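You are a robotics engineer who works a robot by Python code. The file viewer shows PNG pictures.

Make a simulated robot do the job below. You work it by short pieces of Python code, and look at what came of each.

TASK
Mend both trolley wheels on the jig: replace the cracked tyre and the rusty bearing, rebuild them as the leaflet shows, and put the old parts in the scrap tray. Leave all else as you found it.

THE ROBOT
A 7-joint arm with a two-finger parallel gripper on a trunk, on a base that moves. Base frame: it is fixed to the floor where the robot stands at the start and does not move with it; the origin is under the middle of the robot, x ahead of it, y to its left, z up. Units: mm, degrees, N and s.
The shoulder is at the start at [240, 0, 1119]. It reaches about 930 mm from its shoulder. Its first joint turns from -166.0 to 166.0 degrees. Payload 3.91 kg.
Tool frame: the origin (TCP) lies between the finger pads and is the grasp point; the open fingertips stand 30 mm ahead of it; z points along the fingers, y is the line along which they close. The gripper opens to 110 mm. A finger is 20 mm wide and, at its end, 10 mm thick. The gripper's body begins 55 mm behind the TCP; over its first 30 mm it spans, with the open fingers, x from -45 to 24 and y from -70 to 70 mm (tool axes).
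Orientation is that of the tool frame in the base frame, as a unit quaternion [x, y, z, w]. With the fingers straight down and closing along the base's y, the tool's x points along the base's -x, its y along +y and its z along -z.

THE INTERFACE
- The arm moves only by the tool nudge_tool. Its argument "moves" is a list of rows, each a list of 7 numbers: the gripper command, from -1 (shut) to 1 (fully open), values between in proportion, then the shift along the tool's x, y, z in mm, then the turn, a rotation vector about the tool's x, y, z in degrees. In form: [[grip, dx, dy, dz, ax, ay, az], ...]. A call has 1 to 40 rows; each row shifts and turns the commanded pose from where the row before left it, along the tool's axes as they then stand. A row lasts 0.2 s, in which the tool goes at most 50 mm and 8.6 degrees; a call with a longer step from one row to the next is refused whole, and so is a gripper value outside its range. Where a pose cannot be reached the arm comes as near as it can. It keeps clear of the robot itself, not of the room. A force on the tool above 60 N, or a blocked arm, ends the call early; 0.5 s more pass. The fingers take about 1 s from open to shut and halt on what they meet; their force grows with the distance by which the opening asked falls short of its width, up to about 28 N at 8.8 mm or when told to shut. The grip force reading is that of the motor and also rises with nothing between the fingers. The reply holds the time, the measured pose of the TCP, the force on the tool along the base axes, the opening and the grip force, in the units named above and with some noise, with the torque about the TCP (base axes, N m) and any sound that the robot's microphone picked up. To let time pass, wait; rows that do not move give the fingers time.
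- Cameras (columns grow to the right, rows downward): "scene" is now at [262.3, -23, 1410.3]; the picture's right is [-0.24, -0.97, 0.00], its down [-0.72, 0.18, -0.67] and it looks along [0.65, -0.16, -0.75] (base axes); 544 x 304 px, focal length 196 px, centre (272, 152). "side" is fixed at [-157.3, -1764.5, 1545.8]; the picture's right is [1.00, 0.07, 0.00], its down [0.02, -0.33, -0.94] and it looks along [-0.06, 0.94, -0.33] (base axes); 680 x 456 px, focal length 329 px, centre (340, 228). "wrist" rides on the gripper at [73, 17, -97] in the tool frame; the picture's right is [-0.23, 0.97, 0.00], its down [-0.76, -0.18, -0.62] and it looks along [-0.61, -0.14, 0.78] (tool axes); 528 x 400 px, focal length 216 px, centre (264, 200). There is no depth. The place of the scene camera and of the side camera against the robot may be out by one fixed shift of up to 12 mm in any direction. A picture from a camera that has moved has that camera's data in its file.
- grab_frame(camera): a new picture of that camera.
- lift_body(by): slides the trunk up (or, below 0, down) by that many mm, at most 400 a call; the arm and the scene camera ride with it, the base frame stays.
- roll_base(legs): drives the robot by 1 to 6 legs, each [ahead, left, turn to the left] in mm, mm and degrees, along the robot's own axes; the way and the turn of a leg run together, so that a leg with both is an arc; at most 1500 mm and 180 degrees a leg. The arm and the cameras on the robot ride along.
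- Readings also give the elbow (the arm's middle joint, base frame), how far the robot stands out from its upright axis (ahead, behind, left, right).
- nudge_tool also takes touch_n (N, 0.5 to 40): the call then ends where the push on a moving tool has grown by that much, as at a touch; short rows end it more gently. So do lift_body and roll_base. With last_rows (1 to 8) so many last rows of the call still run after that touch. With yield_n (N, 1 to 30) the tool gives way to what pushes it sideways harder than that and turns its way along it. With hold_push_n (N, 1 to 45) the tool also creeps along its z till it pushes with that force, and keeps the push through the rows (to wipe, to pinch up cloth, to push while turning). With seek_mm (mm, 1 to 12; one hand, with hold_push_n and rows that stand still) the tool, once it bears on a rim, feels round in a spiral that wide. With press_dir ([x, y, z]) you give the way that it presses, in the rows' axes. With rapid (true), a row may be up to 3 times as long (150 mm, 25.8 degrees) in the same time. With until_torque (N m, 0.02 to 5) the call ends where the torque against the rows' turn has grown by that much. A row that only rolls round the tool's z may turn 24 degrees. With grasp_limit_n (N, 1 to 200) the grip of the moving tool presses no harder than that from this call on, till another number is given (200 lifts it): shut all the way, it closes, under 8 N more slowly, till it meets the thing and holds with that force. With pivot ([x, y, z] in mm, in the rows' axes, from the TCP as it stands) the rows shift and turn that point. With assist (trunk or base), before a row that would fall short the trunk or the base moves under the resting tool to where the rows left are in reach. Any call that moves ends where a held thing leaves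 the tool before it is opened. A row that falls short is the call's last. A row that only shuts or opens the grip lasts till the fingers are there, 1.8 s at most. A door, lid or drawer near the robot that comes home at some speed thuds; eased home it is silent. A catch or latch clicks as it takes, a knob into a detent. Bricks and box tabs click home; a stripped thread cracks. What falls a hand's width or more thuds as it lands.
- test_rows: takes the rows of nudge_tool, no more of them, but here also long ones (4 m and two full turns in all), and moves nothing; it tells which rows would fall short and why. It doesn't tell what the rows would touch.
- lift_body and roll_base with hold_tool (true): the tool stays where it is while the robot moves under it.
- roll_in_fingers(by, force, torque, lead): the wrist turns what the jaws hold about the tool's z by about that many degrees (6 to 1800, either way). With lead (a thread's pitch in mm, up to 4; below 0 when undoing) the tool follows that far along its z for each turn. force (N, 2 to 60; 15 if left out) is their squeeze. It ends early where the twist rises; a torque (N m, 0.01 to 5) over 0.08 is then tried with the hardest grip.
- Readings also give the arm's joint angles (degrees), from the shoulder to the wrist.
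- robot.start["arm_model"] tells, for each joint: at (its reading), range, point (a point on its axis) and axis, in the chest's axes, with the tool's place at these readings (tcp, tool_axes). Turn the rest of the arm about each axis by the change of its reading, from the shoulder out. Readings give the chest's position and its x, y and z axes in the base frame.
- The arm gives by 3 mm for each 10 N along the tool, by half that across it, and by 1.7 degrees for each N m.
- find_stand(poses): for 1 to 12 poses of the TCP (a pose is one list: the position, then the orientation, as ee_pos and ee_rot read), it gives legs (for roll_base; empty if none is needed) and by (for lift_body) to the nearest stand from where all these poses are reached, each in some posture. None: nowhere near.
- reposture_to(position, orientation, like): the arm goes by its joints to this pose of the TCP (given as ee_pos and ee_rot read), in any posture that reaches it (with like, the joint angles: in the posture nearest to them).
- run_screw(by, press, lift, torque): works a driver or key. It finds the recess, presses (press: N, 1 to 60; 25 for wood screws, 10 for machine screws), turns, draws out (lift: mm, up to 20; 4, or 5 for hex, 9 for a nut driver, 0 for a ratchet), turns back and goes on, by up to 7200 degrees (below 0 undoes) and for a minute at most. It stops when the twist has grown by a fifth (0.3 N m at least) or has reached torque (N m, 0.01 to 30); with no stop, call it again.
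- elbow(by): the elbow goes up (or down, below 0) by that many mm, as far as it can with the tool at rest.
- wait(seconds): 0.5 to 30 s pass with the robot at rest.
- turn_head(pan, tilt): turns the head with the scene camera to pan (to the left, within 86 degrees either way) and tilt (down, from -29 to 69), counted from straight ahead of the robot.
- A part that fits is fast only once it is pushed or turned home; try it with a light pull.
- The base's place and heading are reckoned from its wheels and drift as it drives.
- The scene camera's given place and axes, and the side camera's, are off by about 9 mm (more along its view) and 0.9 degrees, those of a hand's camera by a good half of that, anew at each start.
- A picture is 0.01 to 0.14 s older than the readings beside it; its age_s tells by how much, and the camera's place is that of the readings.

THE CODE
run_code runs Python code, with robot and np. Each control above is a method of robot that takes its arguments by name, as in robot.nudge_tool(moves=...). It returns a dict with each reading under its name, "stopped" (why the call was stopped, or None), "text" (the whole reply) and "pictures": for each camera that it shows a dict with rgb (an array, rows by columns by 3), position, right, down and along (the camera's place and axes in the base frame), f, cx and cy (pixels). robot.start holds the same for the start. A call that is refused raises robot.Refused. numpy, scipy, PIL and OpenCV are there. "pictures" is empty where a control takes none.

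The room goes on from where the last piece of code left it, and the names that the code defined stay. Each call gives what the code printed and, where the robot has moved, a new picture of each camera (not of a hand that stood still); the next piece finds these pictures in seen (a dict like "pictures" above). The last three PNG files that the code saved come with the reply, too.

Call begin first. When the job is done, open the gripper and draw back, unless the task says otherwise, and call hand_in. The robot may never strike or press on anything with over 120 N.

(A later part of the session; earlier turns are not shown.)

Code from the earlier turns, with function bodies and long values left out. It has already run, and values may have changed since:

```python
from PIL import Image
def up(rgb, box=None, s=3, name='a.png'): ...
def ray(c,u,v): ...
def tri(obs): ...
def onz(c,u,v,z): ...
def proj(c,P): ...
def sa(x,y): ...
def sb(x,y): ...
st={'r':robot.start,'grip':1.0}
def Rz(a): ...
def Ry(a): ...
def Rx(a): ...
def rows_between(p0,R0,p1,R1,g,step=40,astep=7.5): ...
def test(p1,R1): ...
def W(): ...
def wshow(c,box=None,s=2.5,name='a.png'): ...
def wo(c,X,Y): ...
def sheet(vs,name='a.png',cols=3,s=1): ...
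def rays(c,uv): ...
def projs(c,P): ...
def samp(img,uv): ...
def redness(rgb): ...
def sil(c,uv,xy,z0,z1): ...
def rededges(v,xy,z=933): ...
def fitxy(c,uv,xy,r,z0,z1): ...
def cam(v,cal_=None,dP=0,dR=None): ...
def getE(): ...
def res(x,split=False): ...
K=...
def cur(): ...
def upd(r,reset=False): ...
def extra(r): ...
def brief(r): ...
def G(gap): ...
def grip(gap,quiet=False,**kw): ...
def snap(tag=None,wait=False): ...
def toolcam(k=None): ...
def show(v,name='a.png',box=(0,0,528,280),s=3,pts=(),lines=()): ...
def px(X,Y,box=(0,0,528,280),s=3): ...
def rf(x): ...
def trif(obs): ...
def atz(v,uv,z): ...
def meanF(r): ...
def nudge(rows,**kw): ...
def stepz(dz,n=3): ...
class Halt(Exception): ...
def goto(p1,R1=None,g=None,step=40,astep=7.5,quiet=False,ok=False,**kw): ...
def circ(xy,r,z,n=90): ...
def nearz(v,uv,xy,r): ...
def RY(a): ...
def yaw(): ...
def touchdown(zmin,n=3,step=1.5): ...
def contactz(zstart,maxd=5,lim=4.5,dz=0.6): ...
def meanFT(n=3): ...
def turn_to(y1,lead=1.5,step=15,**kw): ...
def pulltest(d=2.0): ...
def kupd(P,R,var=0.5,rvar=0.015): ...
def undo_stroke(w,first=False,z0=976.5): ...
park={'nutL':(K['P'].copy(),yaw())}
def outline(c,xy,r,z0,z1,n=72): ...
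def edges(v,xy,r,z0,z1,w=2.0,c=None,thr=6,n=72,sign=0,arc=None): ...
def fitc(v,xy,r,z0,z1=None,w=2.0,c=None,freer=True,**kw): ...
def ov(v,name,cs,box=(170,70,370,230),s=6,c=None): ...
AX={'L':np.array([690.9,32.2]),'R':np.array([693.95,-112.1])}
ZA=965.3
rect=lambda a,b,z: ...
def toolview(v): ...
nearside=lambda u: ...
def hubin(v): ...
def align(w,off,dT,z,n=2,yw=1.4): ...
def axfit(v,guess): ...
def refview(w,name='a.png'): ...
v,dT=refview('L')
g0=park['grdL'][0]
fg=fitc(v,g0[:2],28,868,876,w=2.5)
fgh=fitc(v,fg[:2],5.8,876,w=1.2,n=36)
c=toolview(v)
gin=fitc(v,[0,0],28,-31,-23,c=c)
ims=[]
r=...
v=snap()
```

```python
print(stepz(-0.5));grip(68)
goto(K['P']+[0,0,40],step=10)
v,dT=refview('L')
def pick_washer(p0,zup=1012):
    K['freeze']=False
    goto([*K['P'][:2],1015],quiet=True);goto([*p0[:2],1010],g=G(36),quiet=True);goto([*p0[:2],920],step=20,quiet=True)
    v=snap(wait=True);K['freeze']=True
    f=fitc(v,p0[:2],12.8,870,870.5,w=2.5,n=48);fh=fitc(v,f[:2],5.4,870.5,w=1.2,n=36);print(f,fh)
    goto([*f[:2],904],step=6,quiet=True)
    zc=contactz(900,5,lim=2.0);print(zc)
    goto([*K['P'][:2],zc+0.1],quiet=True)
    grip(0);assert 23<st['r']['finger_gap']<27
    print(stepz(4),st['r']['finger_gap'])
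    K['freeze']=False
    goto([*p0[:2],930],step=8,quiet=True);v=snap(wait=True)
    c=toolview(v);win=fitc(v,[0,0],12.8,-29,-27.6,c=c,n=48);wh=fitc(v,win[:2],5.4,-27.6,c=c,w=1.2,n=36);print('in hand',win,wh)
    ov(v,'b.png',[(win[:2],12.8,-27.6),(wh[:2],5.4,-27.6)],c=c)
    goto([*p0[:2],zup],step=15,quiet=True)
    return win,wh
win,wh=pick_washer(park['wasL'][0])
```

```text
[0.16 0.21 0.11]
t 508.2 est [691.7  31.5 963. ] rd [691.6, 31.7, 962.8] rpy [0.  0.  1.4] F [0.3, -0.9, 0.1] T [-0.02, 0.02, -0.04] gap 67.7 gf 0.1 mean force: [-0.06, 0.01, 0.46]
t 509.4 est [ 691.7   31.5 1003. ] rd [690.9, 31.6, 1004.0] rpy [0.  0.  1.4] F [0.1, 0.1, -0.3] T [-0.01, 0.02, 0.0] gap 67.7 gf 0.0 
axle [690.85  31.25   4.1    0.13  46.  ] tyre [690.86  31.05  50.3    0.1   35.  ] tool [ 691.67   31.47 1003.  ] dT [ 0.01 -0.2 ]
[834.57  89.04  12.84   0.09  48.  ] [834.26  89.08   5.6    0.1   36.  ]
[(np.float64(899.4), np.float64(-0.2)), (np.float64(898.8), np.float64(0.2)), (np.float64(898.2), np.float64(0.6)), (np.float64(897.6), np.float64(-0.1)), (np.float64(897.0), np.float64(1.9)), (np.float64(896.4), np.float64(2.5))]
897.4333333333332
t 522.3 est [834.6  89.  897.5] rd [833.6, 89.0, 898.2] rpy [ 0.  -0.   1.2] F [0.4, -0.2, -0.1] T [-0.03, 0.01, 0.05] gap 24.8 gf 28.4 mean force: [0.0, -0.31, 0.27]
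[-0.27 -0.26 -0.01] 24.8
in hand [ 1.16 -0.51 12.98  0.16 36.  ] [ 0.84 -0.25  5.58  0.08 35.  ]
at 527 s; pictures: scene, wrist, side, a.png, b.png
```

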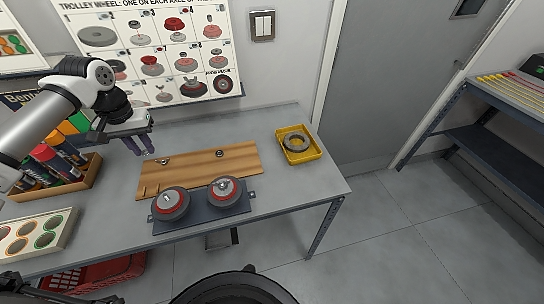

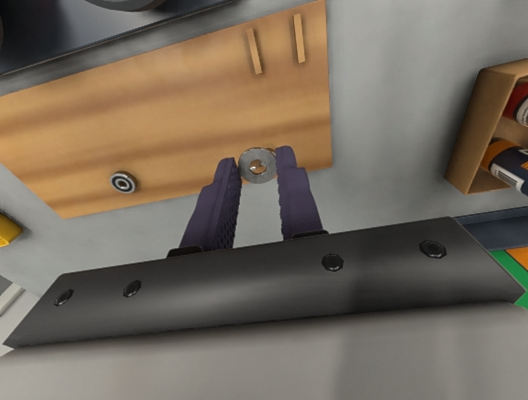

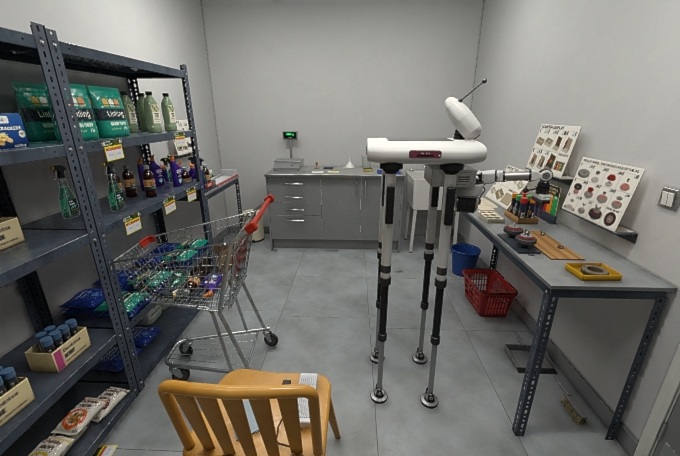

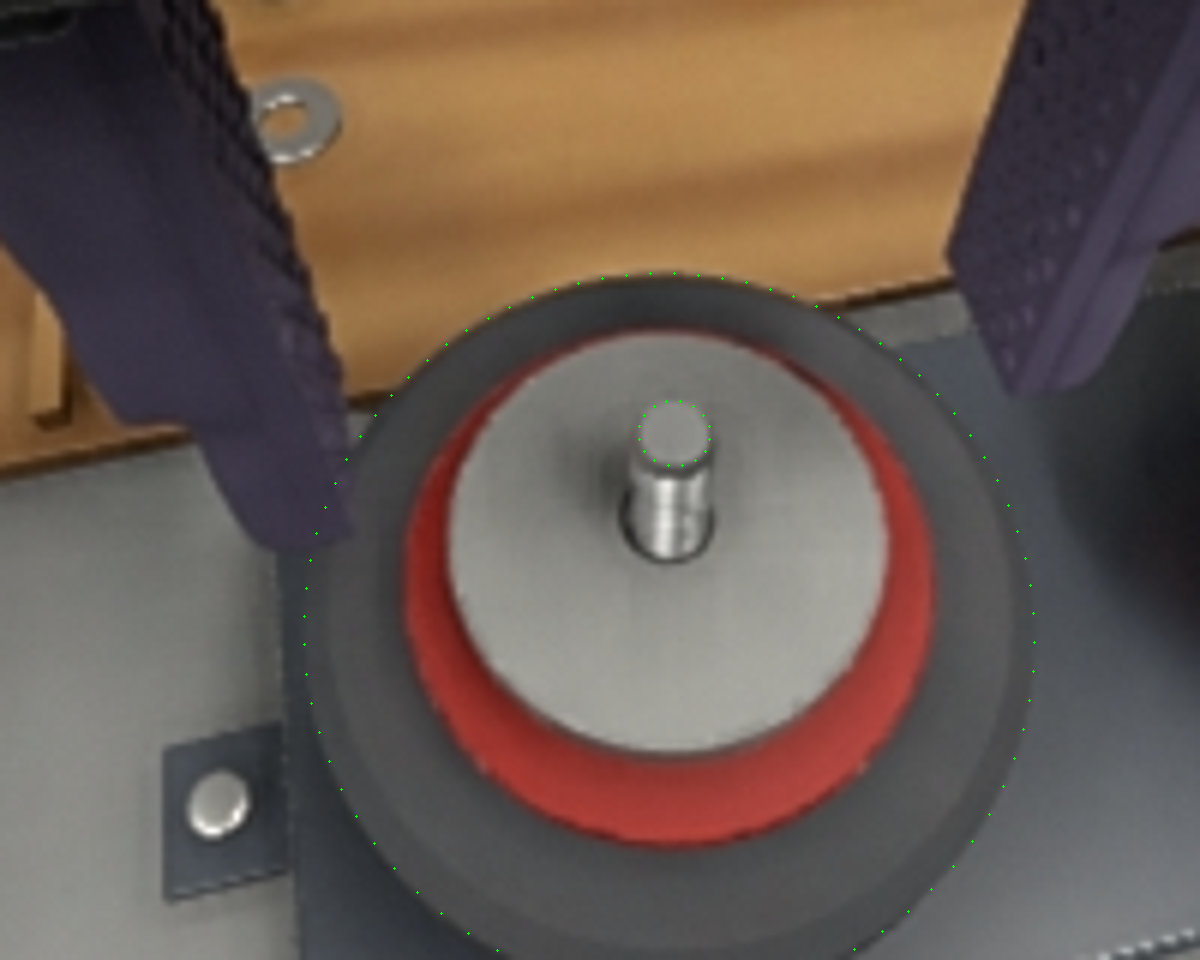

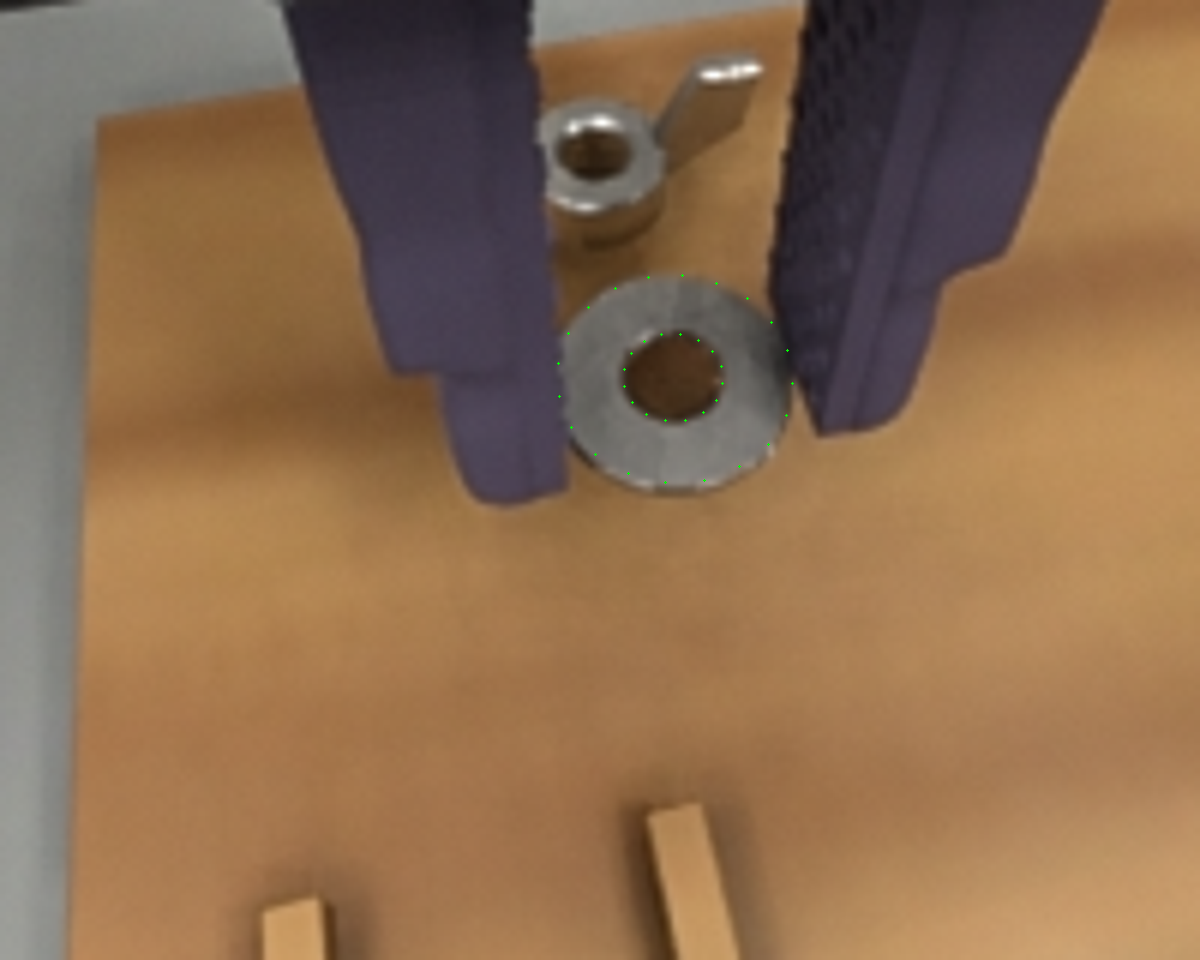

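```python
def put_washer(w,off,dT):
    goto([*AX[w],1012],RY(1.4),step=15,quiet=True);goto([*AX[w],1000],quiet=True)
    v=align(w,off,dT,1000)
    ims=[]
    for z in (996.5,994,991):
        r=touchdown(z,2,1.0);v=snap();ims.append(show(v,None,(225,130,295,200),6));print(K['P'].round(1),r['contact_force'],r['finger_gap'],r['stopped'])
        if r['stopped']:break
    else:
        r=touchdown(966,2.5,1.5);print(K['P'].round(1),meanFT())
    Image.fromarray(np.hstack(ims)).save('b.png')
    v=snap();show(v,'a.png',(170,70,370,230),6)
put_washer('L',np.array([0.6,-0.1]),dT)
```

```text
tyre [691.22  31.01  50.3    0.08  35.  ] shift [-0.14  0.07]
 tyre [691.11  30.97  50.3    0.07  34.  ] shift [-0.11 -0.04]
[690.6  31.3 996.5] [-0.1, 0.2, -0.2] 24.8 None
[690.6  31.3 994. ] [-0.7, 0.1, -0.3] 24.8 None
[690.6  31.3 991. ] [0.3, 0.1, -0.2] 24.8 None
t 537.9 est [690.6  31.3 969.3] rd [690.4, 32.0, 969.3] rpy [0.  0.  1.4] F [0.4, -0.5, 0.2] T [0.0, 0.0, 0.0] gap 24.8 gf 27.6 stopped in row 17: the force on the tool changed by as much as was asked; the commanded pose now lies on the row's line, as far along as the tool got
[690.6  31.3 969.3] (array([-0.4 , -0.53,  0.37]), array([-0.01, -0.02,  0.01]))
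at 539 s; pictures: scene, wrist, side, b.png, a.png
```

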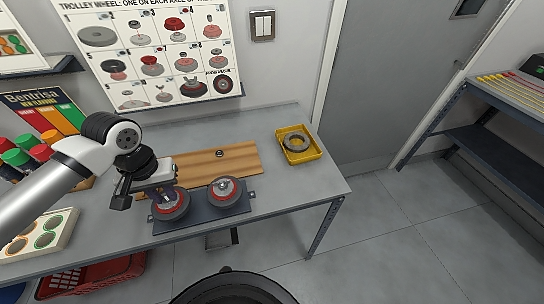

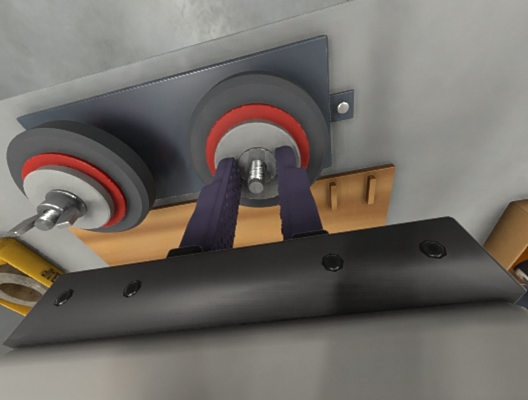

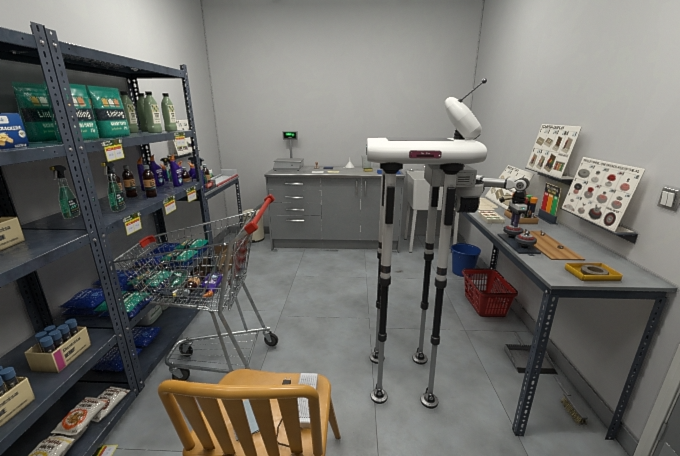

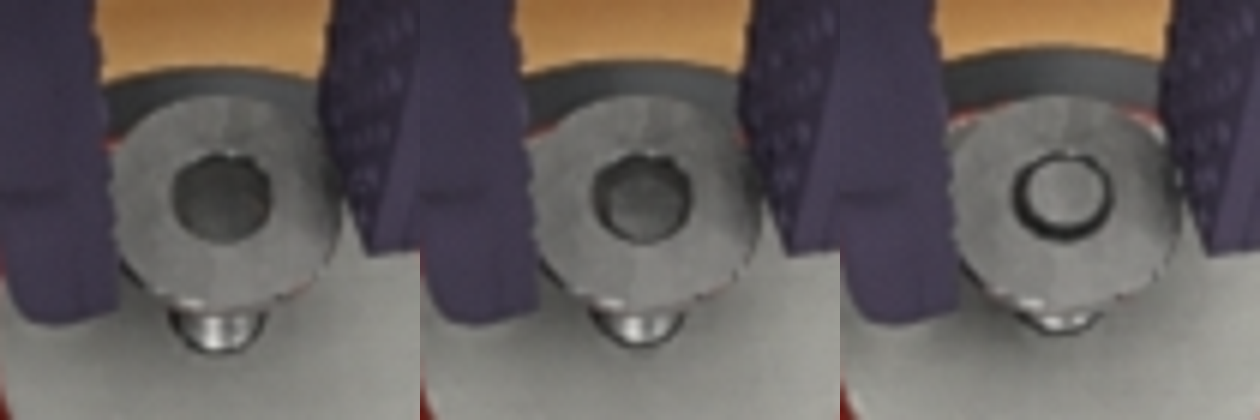

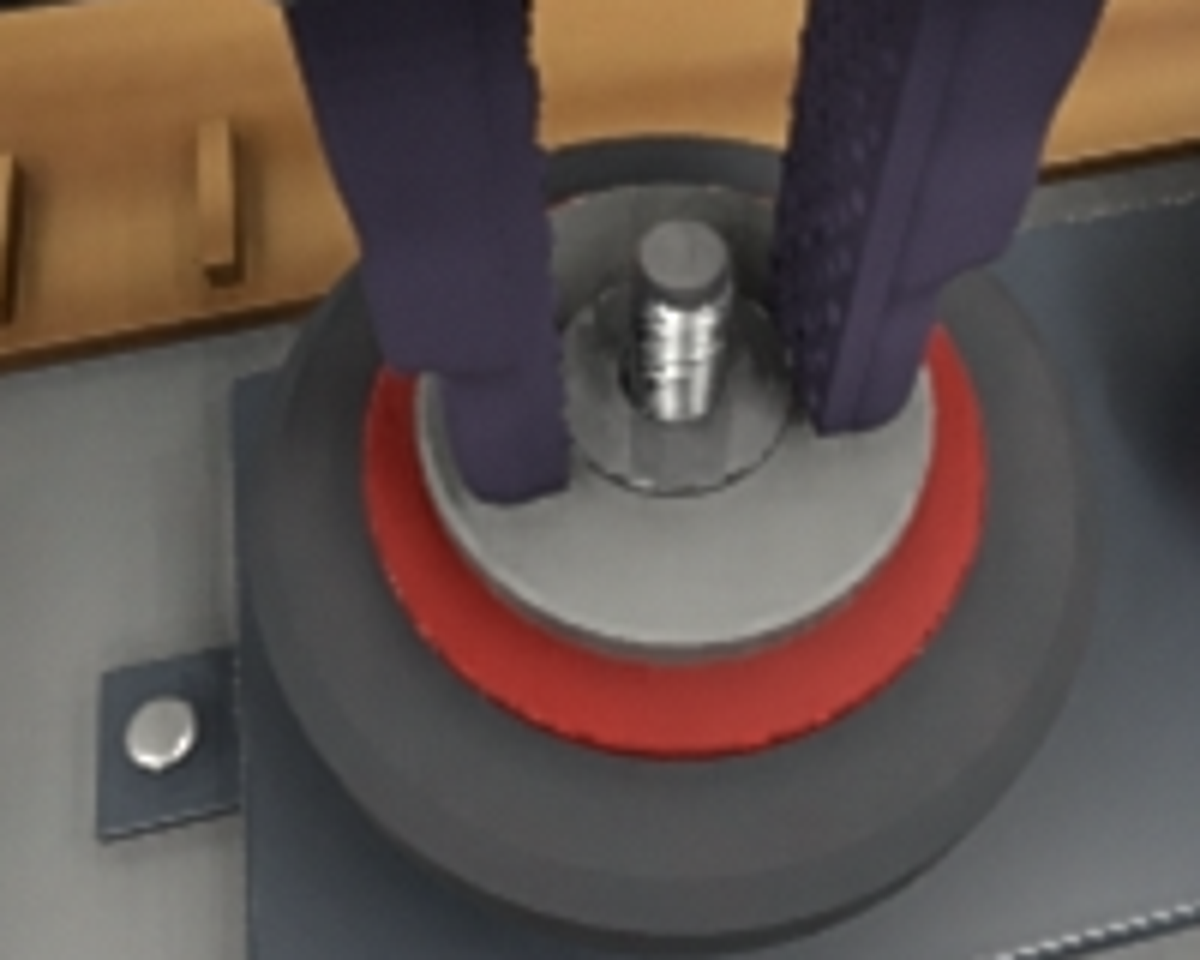

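```python
stepz(0.3);grip(36)
goto(K['P']+[0,0,35],step=10)
v,dT=refview('L')
def pick_nut(p0,yw=1.4):
    K['freeze']=False
    goto([*K['P'][:2],1015],quiet=True);goto([*p0[:2],1010],RY(yw),g=G(62),quiet=True);goto([*p0[:2],930],step=20,quiet=True)
    v=snap(wait=True);K['freeze']=True
    f=fitc(v,p0[:2],5.5,879.8,w=2.2,n=36);print(f);ov(v,'c.png',[(f[:2],5.5,879.8),(f[:2],10,879.8)])
    assert np.linalg.norm(f[:2]-p0[:2])<3
    goto([*f[:2],901.8],step=5,quiet=True)
    grip(0);assert 45<st['r']['finger_gap']<48
    print(stepz(4),st['r']['finger_gap'])
    K['freeze']=False
    goto([*p0[:2],930],step=8,quiet=True);v=snap(wait=True)
    c=toolview(v);nh=fitc(v,[0,0],5.5,-22,c=c,w=1.8,n=36);print('in hand',nh)
    ov(v,'b.png',[(nh[:2],5.5,-22),(nh[:2],10,-22),(nh[:2],10,-33.7)],c=c)
    goto([*p0[:2],1015],step=20,quiet=True)
    return nh
nh=pick_nut(park['nutL'][0])
```

```text
t 540.5 est [690.6  31.3 969.6] rd [690.4, 32.0, 969.3] rpy [0.  0.  1.4] F [-0.5, 0.8, -0.2] T [0.0, 0.0, -0.01] gap 36.1 gf 0.0 mean force: [0.17, -0.1, -0.03]
t 541.7 est [ 690.6   31.3 1004.6] rd [690.9, 31.2, 1005.8] rpy [0.  0.  1.4] F [0.6, -0.7, 0.6] T [-0.02, -0.01, -0.01] gap 36.1 gf 0.0 
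axle [691.24  31.09   4.1    0.07  46.  ] tyre [691.46  30.83  50.3    0.07  29.  ] tool [ 690.61   31.31 1004.6 ] dT [ 0.22 -0.26]
[885.4   88.87   5.44   0.15  36.  ]
t 549.3 est [885.4  88.9 901.8] rd [886.5, 88.3, 901.7] rpy [-0.   0.   1.6] F [0.2, 0.2, 0.5] T [0.02, -0.03, 0.02] gap 46.7 gf 28.5 mean force: [-0.02, 0.13, -0.07]
[-0.02 -0.27 -0.36] 46.7
in hand [-0.11 -0.25  5.55  0.12 35.  ]
at 553 s; pictures: scene, wrist, side, a.png, c.png, b.png
```

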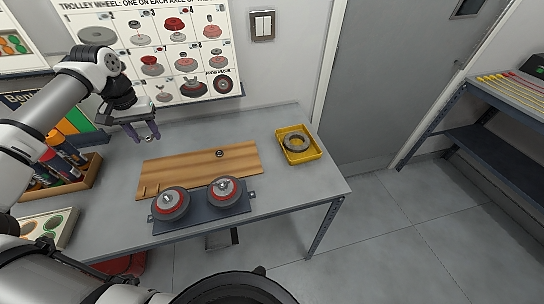

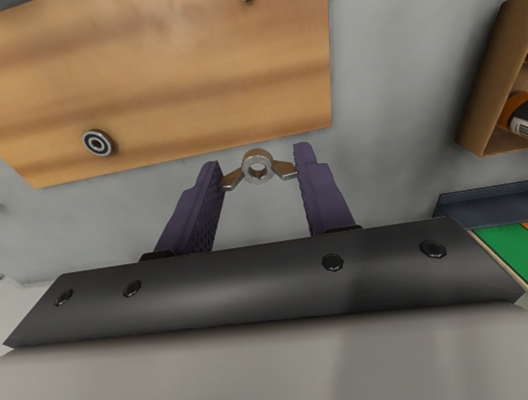

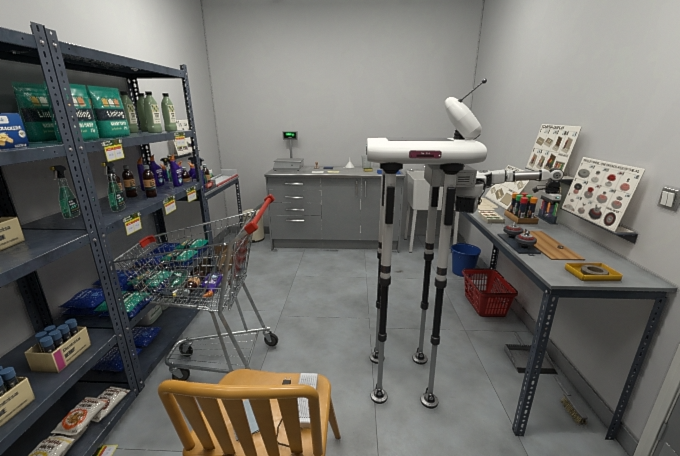

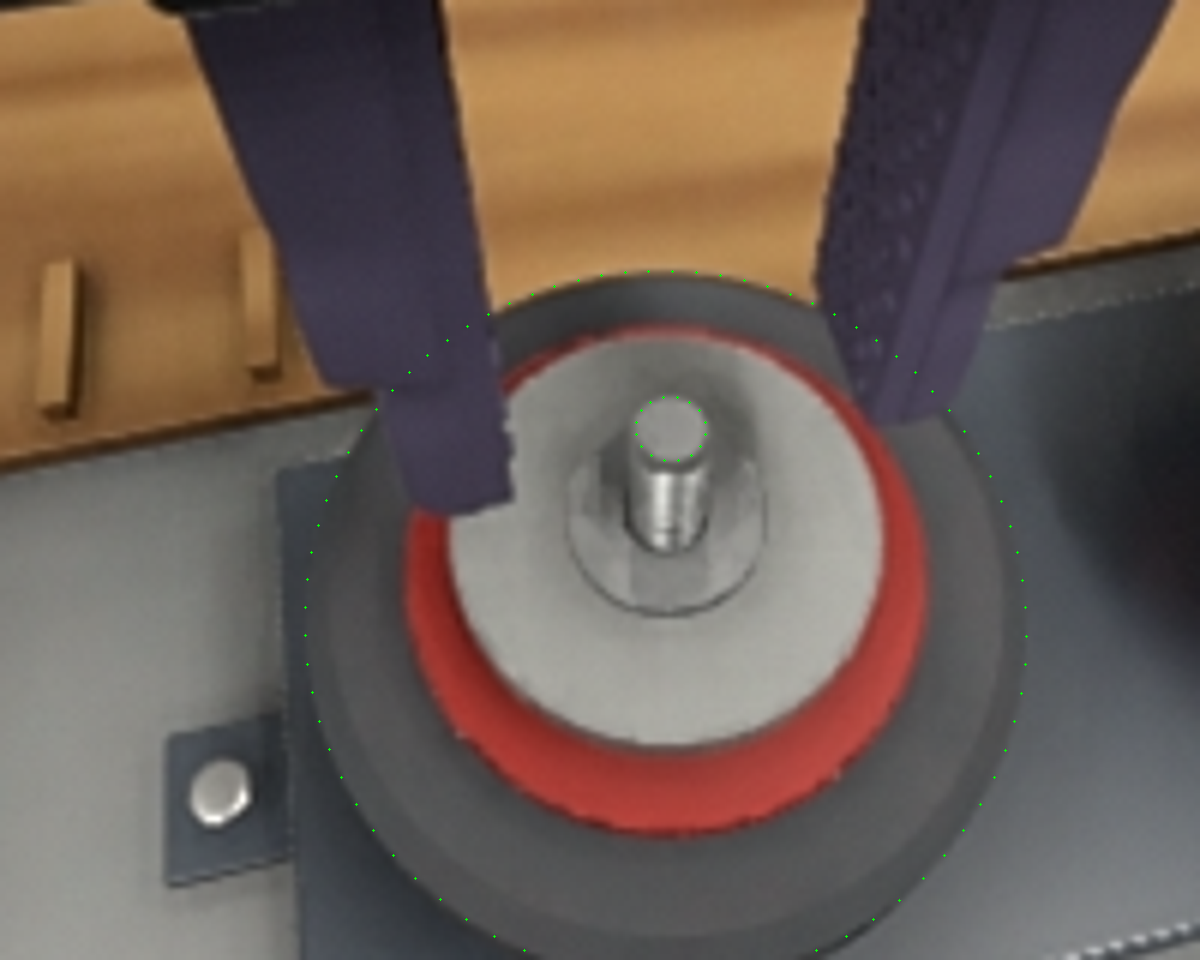

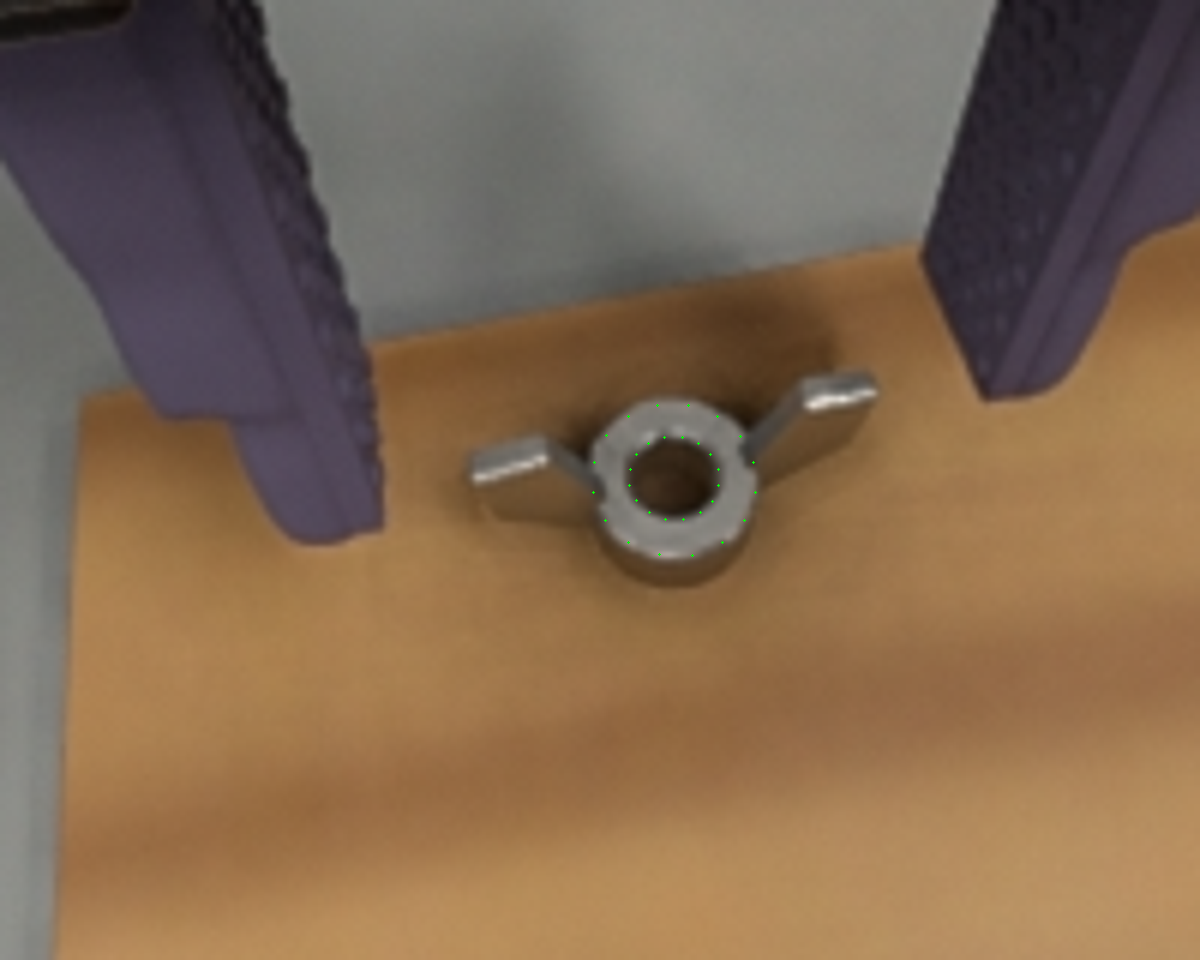

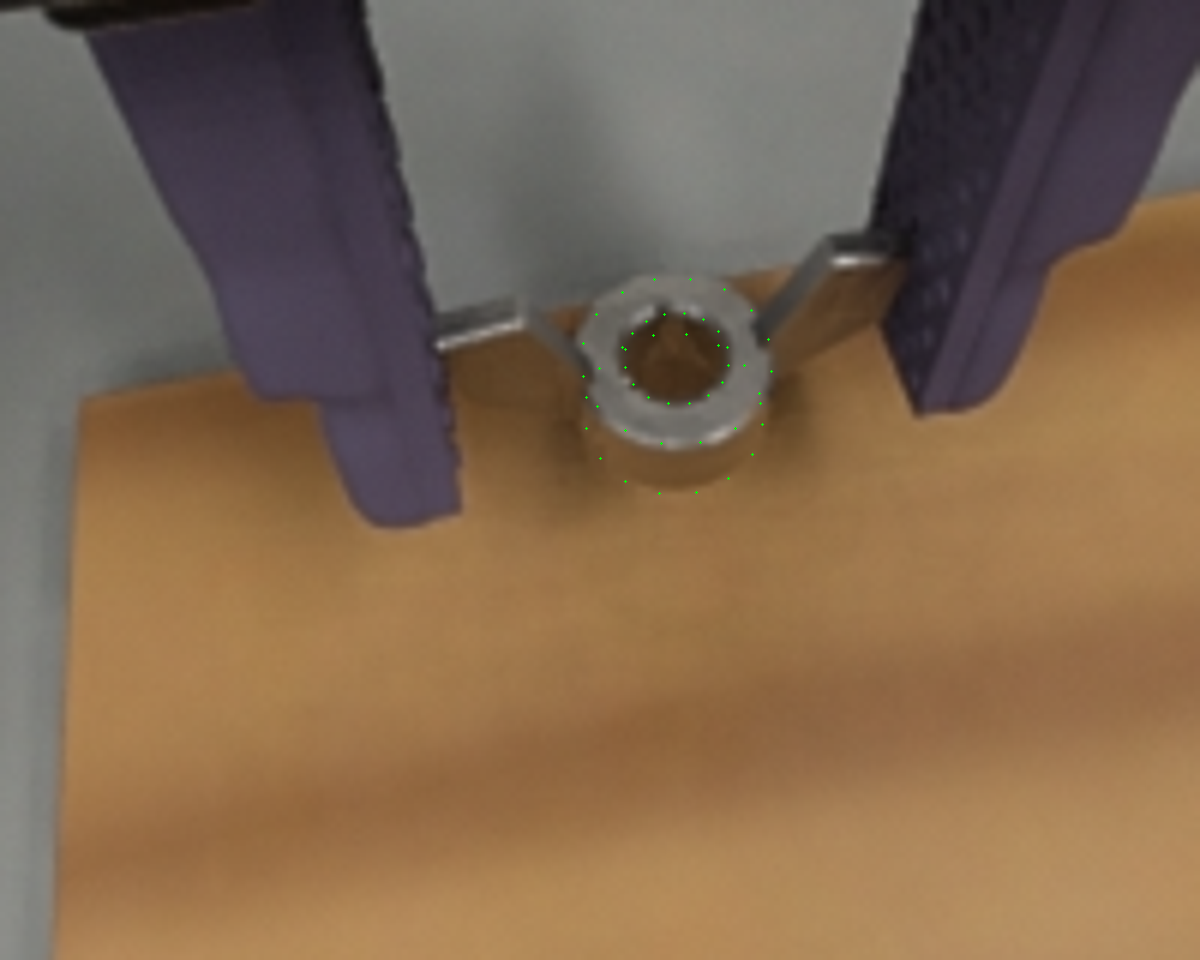

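```python
def put_nut(w,off,dT):
    goto([*AX[w],1015],RY(1.4),step=20,quiet=True);goto([*AX[w],1004],quiet=True)
    v=align(w,off,dT,1004)
    ims=[]
    for z in (998,993,988):
        r=touchdown(z,2.5,1.0);v=snap();ims.append(show(v,None,(225,130,295,200),6));print(K['P'].round(1),r['contact_force'],r['finger_gap'],r['stopped'])
        if r['stopped']:break
    else:
        r=touchdown(977,3,1.0);print(K['P'].round(1),meanFT())
    Image.fromarray(np.hstack(ims)).save('b.png')
    v=snap();show(v,'a.png',(170,70,370,230),6)
put_nut('L',np.array([-0.1,-0.1]),np.array([0.1,-0.22]))
```

```text
tyre [691.28  31.21  50.3    0.06  31.  ] shift [0.15 0.42]
 tyre [691.15  30.45  50.3    0.08  33.  ] shift [-0.13 -0.76]
[691.2  30.8 998. ] [0.5, 0.9, 0.3] 46.7 None
[691.2  30.8 993. ] [0.8, -0.7, 0.1] 46.7 None
[691.2  30.8 988. ] [-0.9, -0.6, -0.3] 46.7 None
t 564.8 est [691.2  30.8 982.6] rd [690.9, 31.1, 982.6] rpy [0.  0.  1.4] F [0.2, 1.1, 0.4] T [0.05, 0.01, 0.03] gap 46.7 gf 28.1 stopped in row 7: the force on the tool changed by as much as was asked; the commanded pose now lies on the row's line, as far along as the tool got
[691.2  30.8 982.6] (array([-0.11,  0.31, -0.19]), array([0.03, 0.01, 0.04]))
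at 566 s; pictures: scene, wrist, side, b.png, a.png
```

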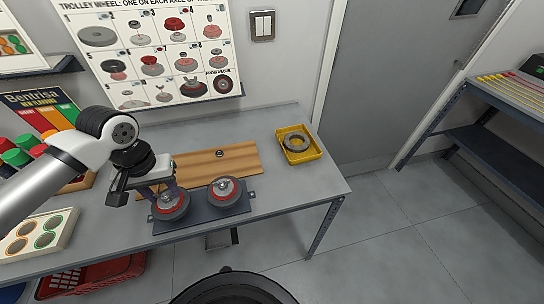

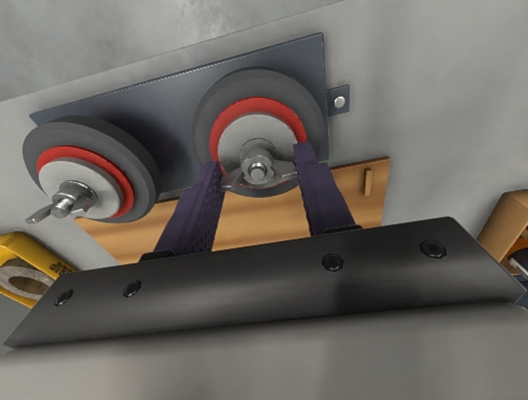

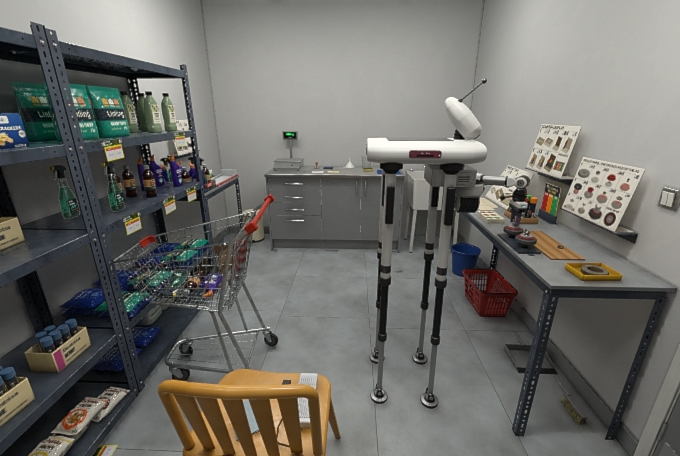

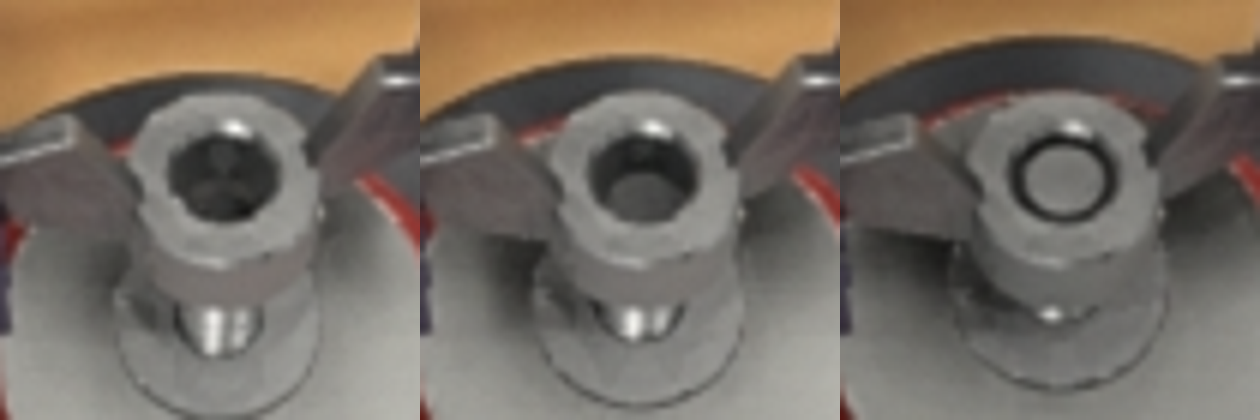

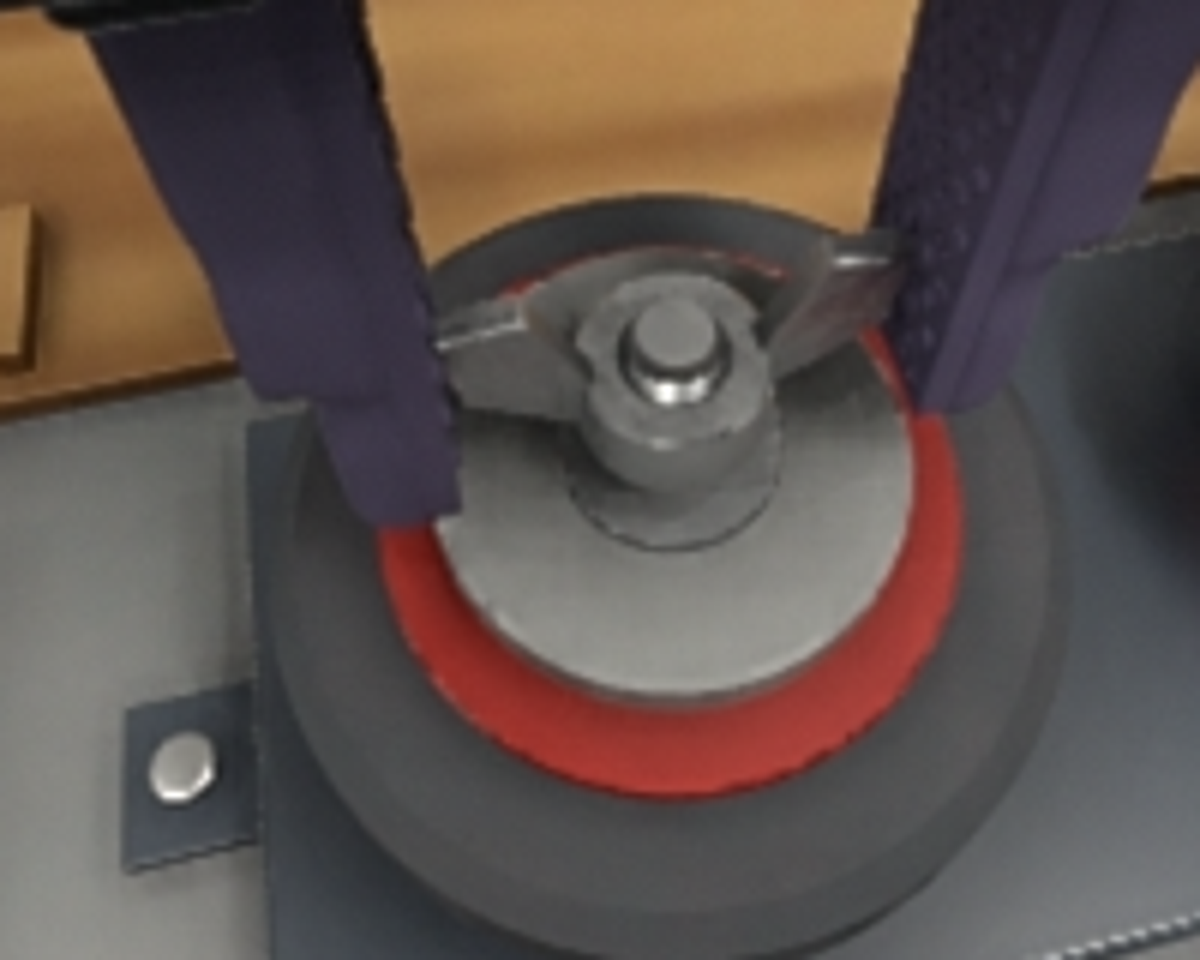

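```python
K['freeze']=True
XY=K['P'][:2].copy()
r=turn_to(181.4,lead=0);print(meanFT())
print(stepz(-1.3))
r=turn_to(1.4,lead=1.5,step=10,until_torque=0.15);brief(r)
print(pulltest(3.5))
v=snap();show(v,'a.png',(170,70,370,230),6)
```

```text
t 566.8 est [690.8  31.3 982.6] rd [690.8, 31.3, 982.6] rpy [ 0.1 -0.2 46.7] F [-1.4, 0.2, 0.5] T [-0.01, 0.02, 0.02] gap 19.8 gf 27.8 stopped in row 5: the held thing left the tool; the commanded pose is now the measured one
Traceback (most recent call last):
  File "code54", line 4, in <module>
    r=turn_to(181.4,lead=0);print(meanFT())
  File "code23", line 5, in turn_to
    if 'out of reach' in r['text'] or (r['stopped'] and 'until_torque' not in kw): brief(r);raise Halt(extra(r))
                                                                                            ^^^^^^^^^^^^^^^^^^^^
Halt: stopped in row 5: the held thing left the tool; the commanded pose is now the measured one
at 567 s; pictures: scene, wrist, side
```

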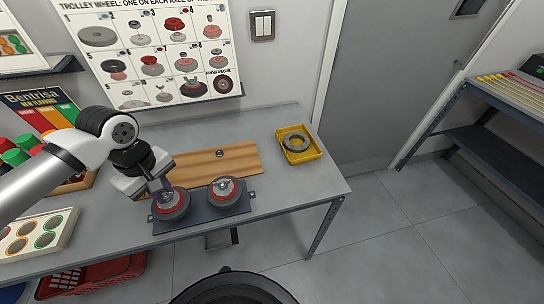

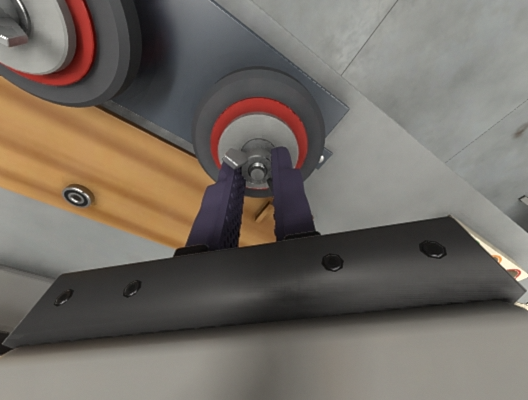

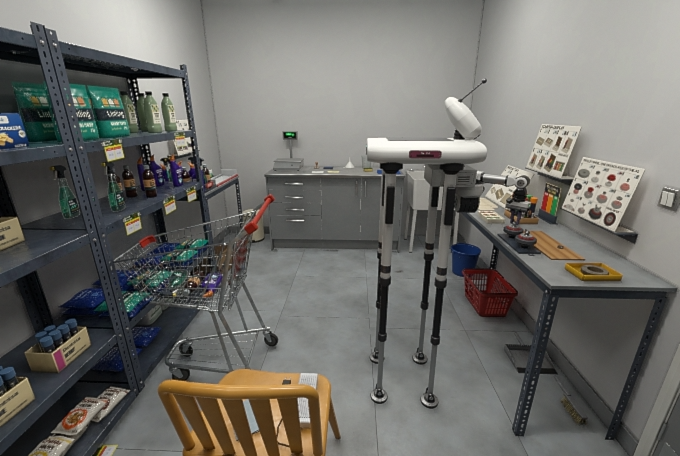

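```python
v=snap();show(v,'a.png',(170,70,370,230),6)
grip(64)
v=snap();show(v,'b.png',(170,70,370,230),6)
```

```text
t 568.0 est [690.8  31.3 982.6] rd [690.8, 31.3, 982.6] rpy [ 0.1 -0.2 46.7] F [0.5, 0.0, 0.0] T [0.02, -0.01, -0.01] gap 64.2 gf 0.0 mean force: [-0.14, -0.09, 0.07]
at 568 s; pictures: scene, wrist, side, a.png, b.png
```

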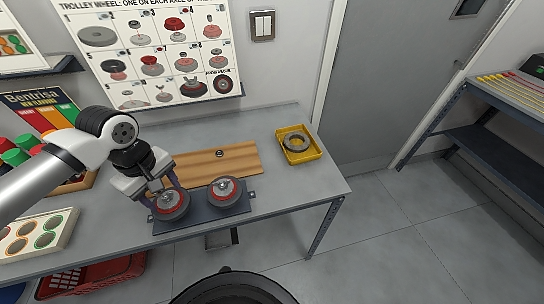

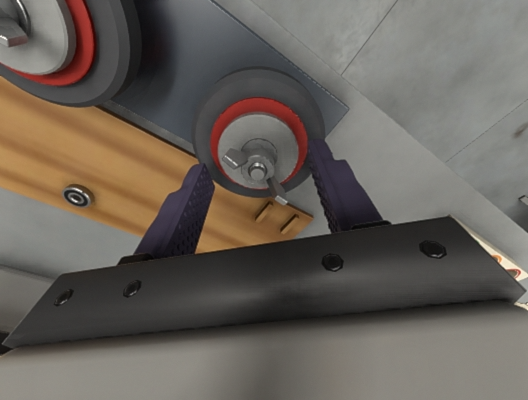

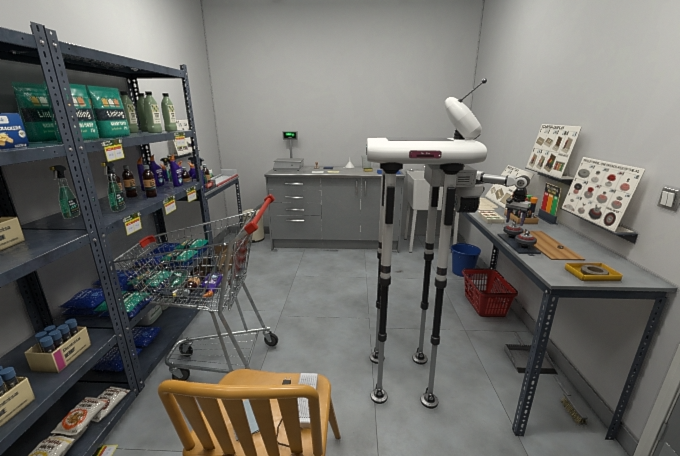

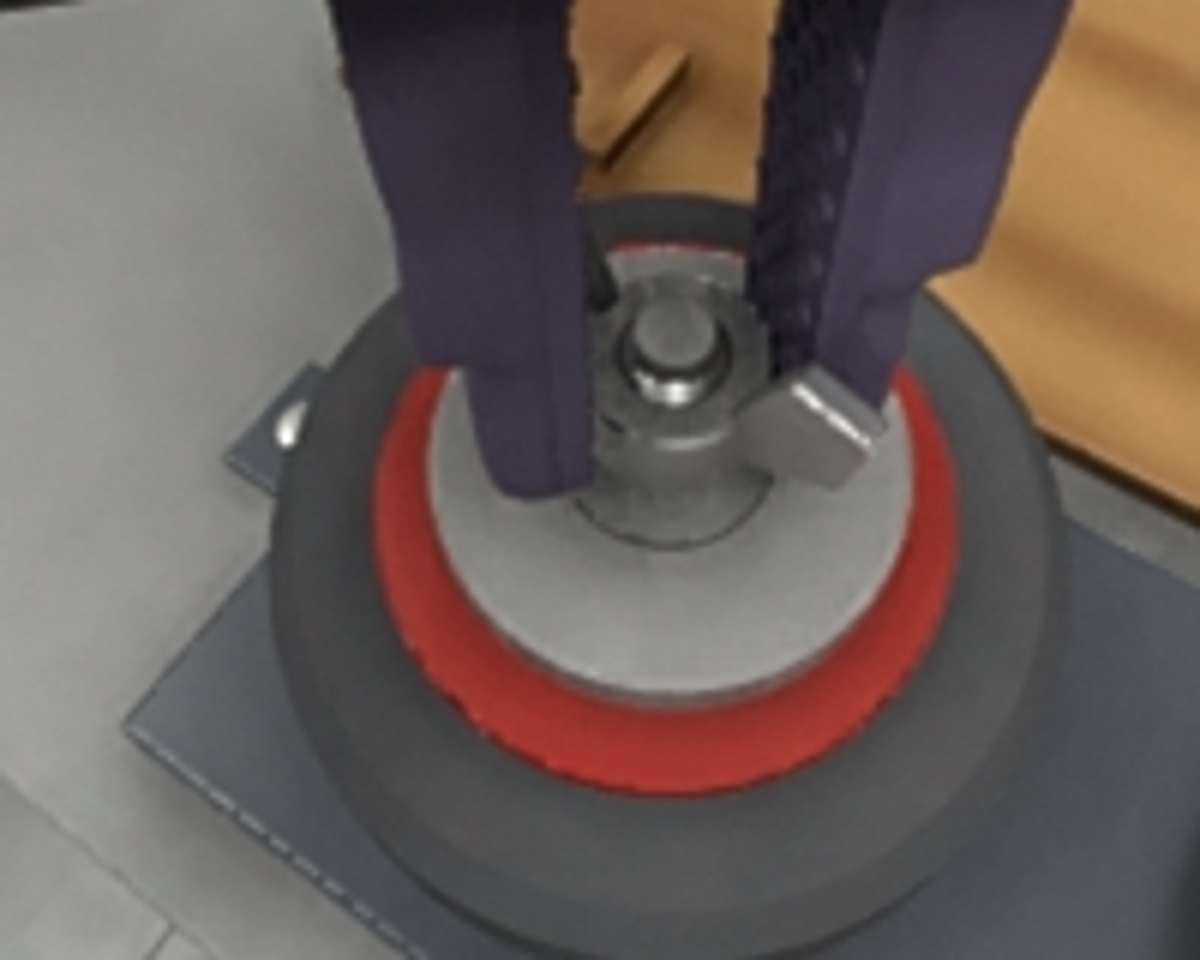

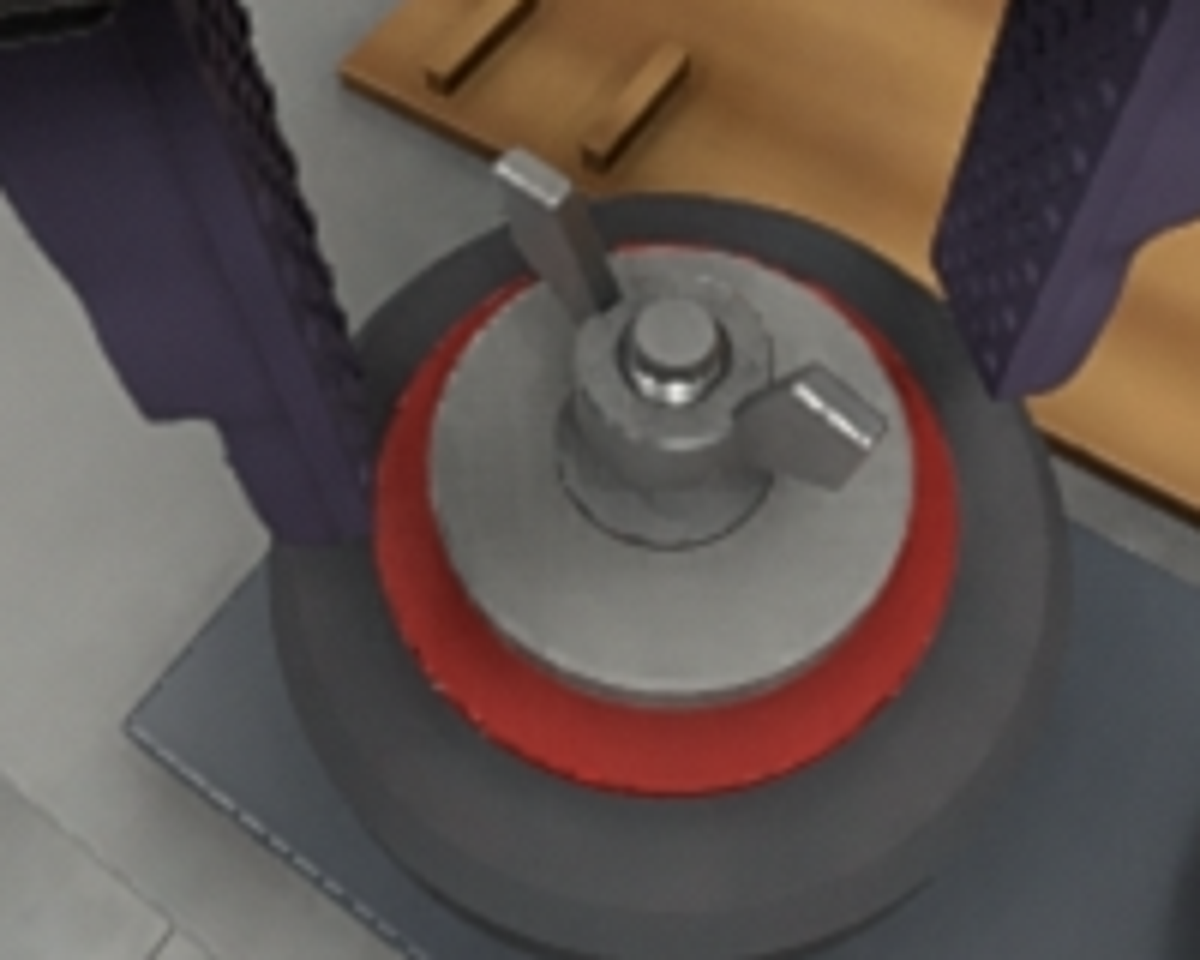

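```python
BX=(170,70,370,230)
a=atz(v,px(533,178,BX,6),974);b=atz(v,px(838,407,BX,6),974);print(a,b,(a+b)/2)
wy=np.degrees(np.arctan2(a[1]-b[1],a[0]-b[0]))-90;print('wing yaw',wy)
K['freeze']=False
turn_to(wy+180,lead=0,step=22)
goto([*AX['L'],982.6],RY(wy+180),quiet=True)
v=snap(wait=True);show(v,'a.png',BX,6)
K['freeze']=True
grip(0);print(meanFT())
print(stepz(-0.8))
for i in range(6):
    r=nudge([[-1,0,0,1.5*3/360,0,0,3]]);print(round(yaw(),1),r['contact_force'],r['ft_torque'],r['finger_gap'],extra(r))
    if r['stopped'] or abs(r['ft_torque'][2])>0.25:break
v=snap();show(v,'b.png',BX,6)
```

```text
[693.76467904  50.93217551 974.        ] [687.97123823  12.23409127 974.        ] [690.86795863  31.58313339 974.        ]
wing yaw -8.514443266179782
t 571.8 est [691.   31.9 982.1] rd [690.9, 31.1, 980.9] rpy [ -0.1  -0.  171.4] F [-0.7, -2.8, 0.2] T [0.04, 0.01, 0.06] gap 46.7 gf 28.5 mean force: [-0.61, -1.82, 0.05]
(array([-0.3 , -3.52,  0.03]), array([0.04, 0.01, 0.02]))
[-0.53 -3.33 -0.11]
168.4 [0.1, -2.7, 1.9] [0.02, 0.02, 0.04] 46.7 
165.4 [0.5, -2.3, 1.7] [0.07, 0.03, 0.02] 46.7 
162.4 [-1.6, -3.3, 2.4] [0.04, 0.01, 0.02] 46.7 
159.4 [-1.0, -3.3, 2.4] [0.04, 0.02, 0.03] 46.7 
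156.4 [-1.5, -3.9, 2.5] [0.03, 0.07, 0.02] 46.7 
153.4 [-0.5, -3.8, 0.0] [0.04, -0.04, 0.03] 46.7
at 576 s; pictures: scene, wrist, side, a.png, b.png
```

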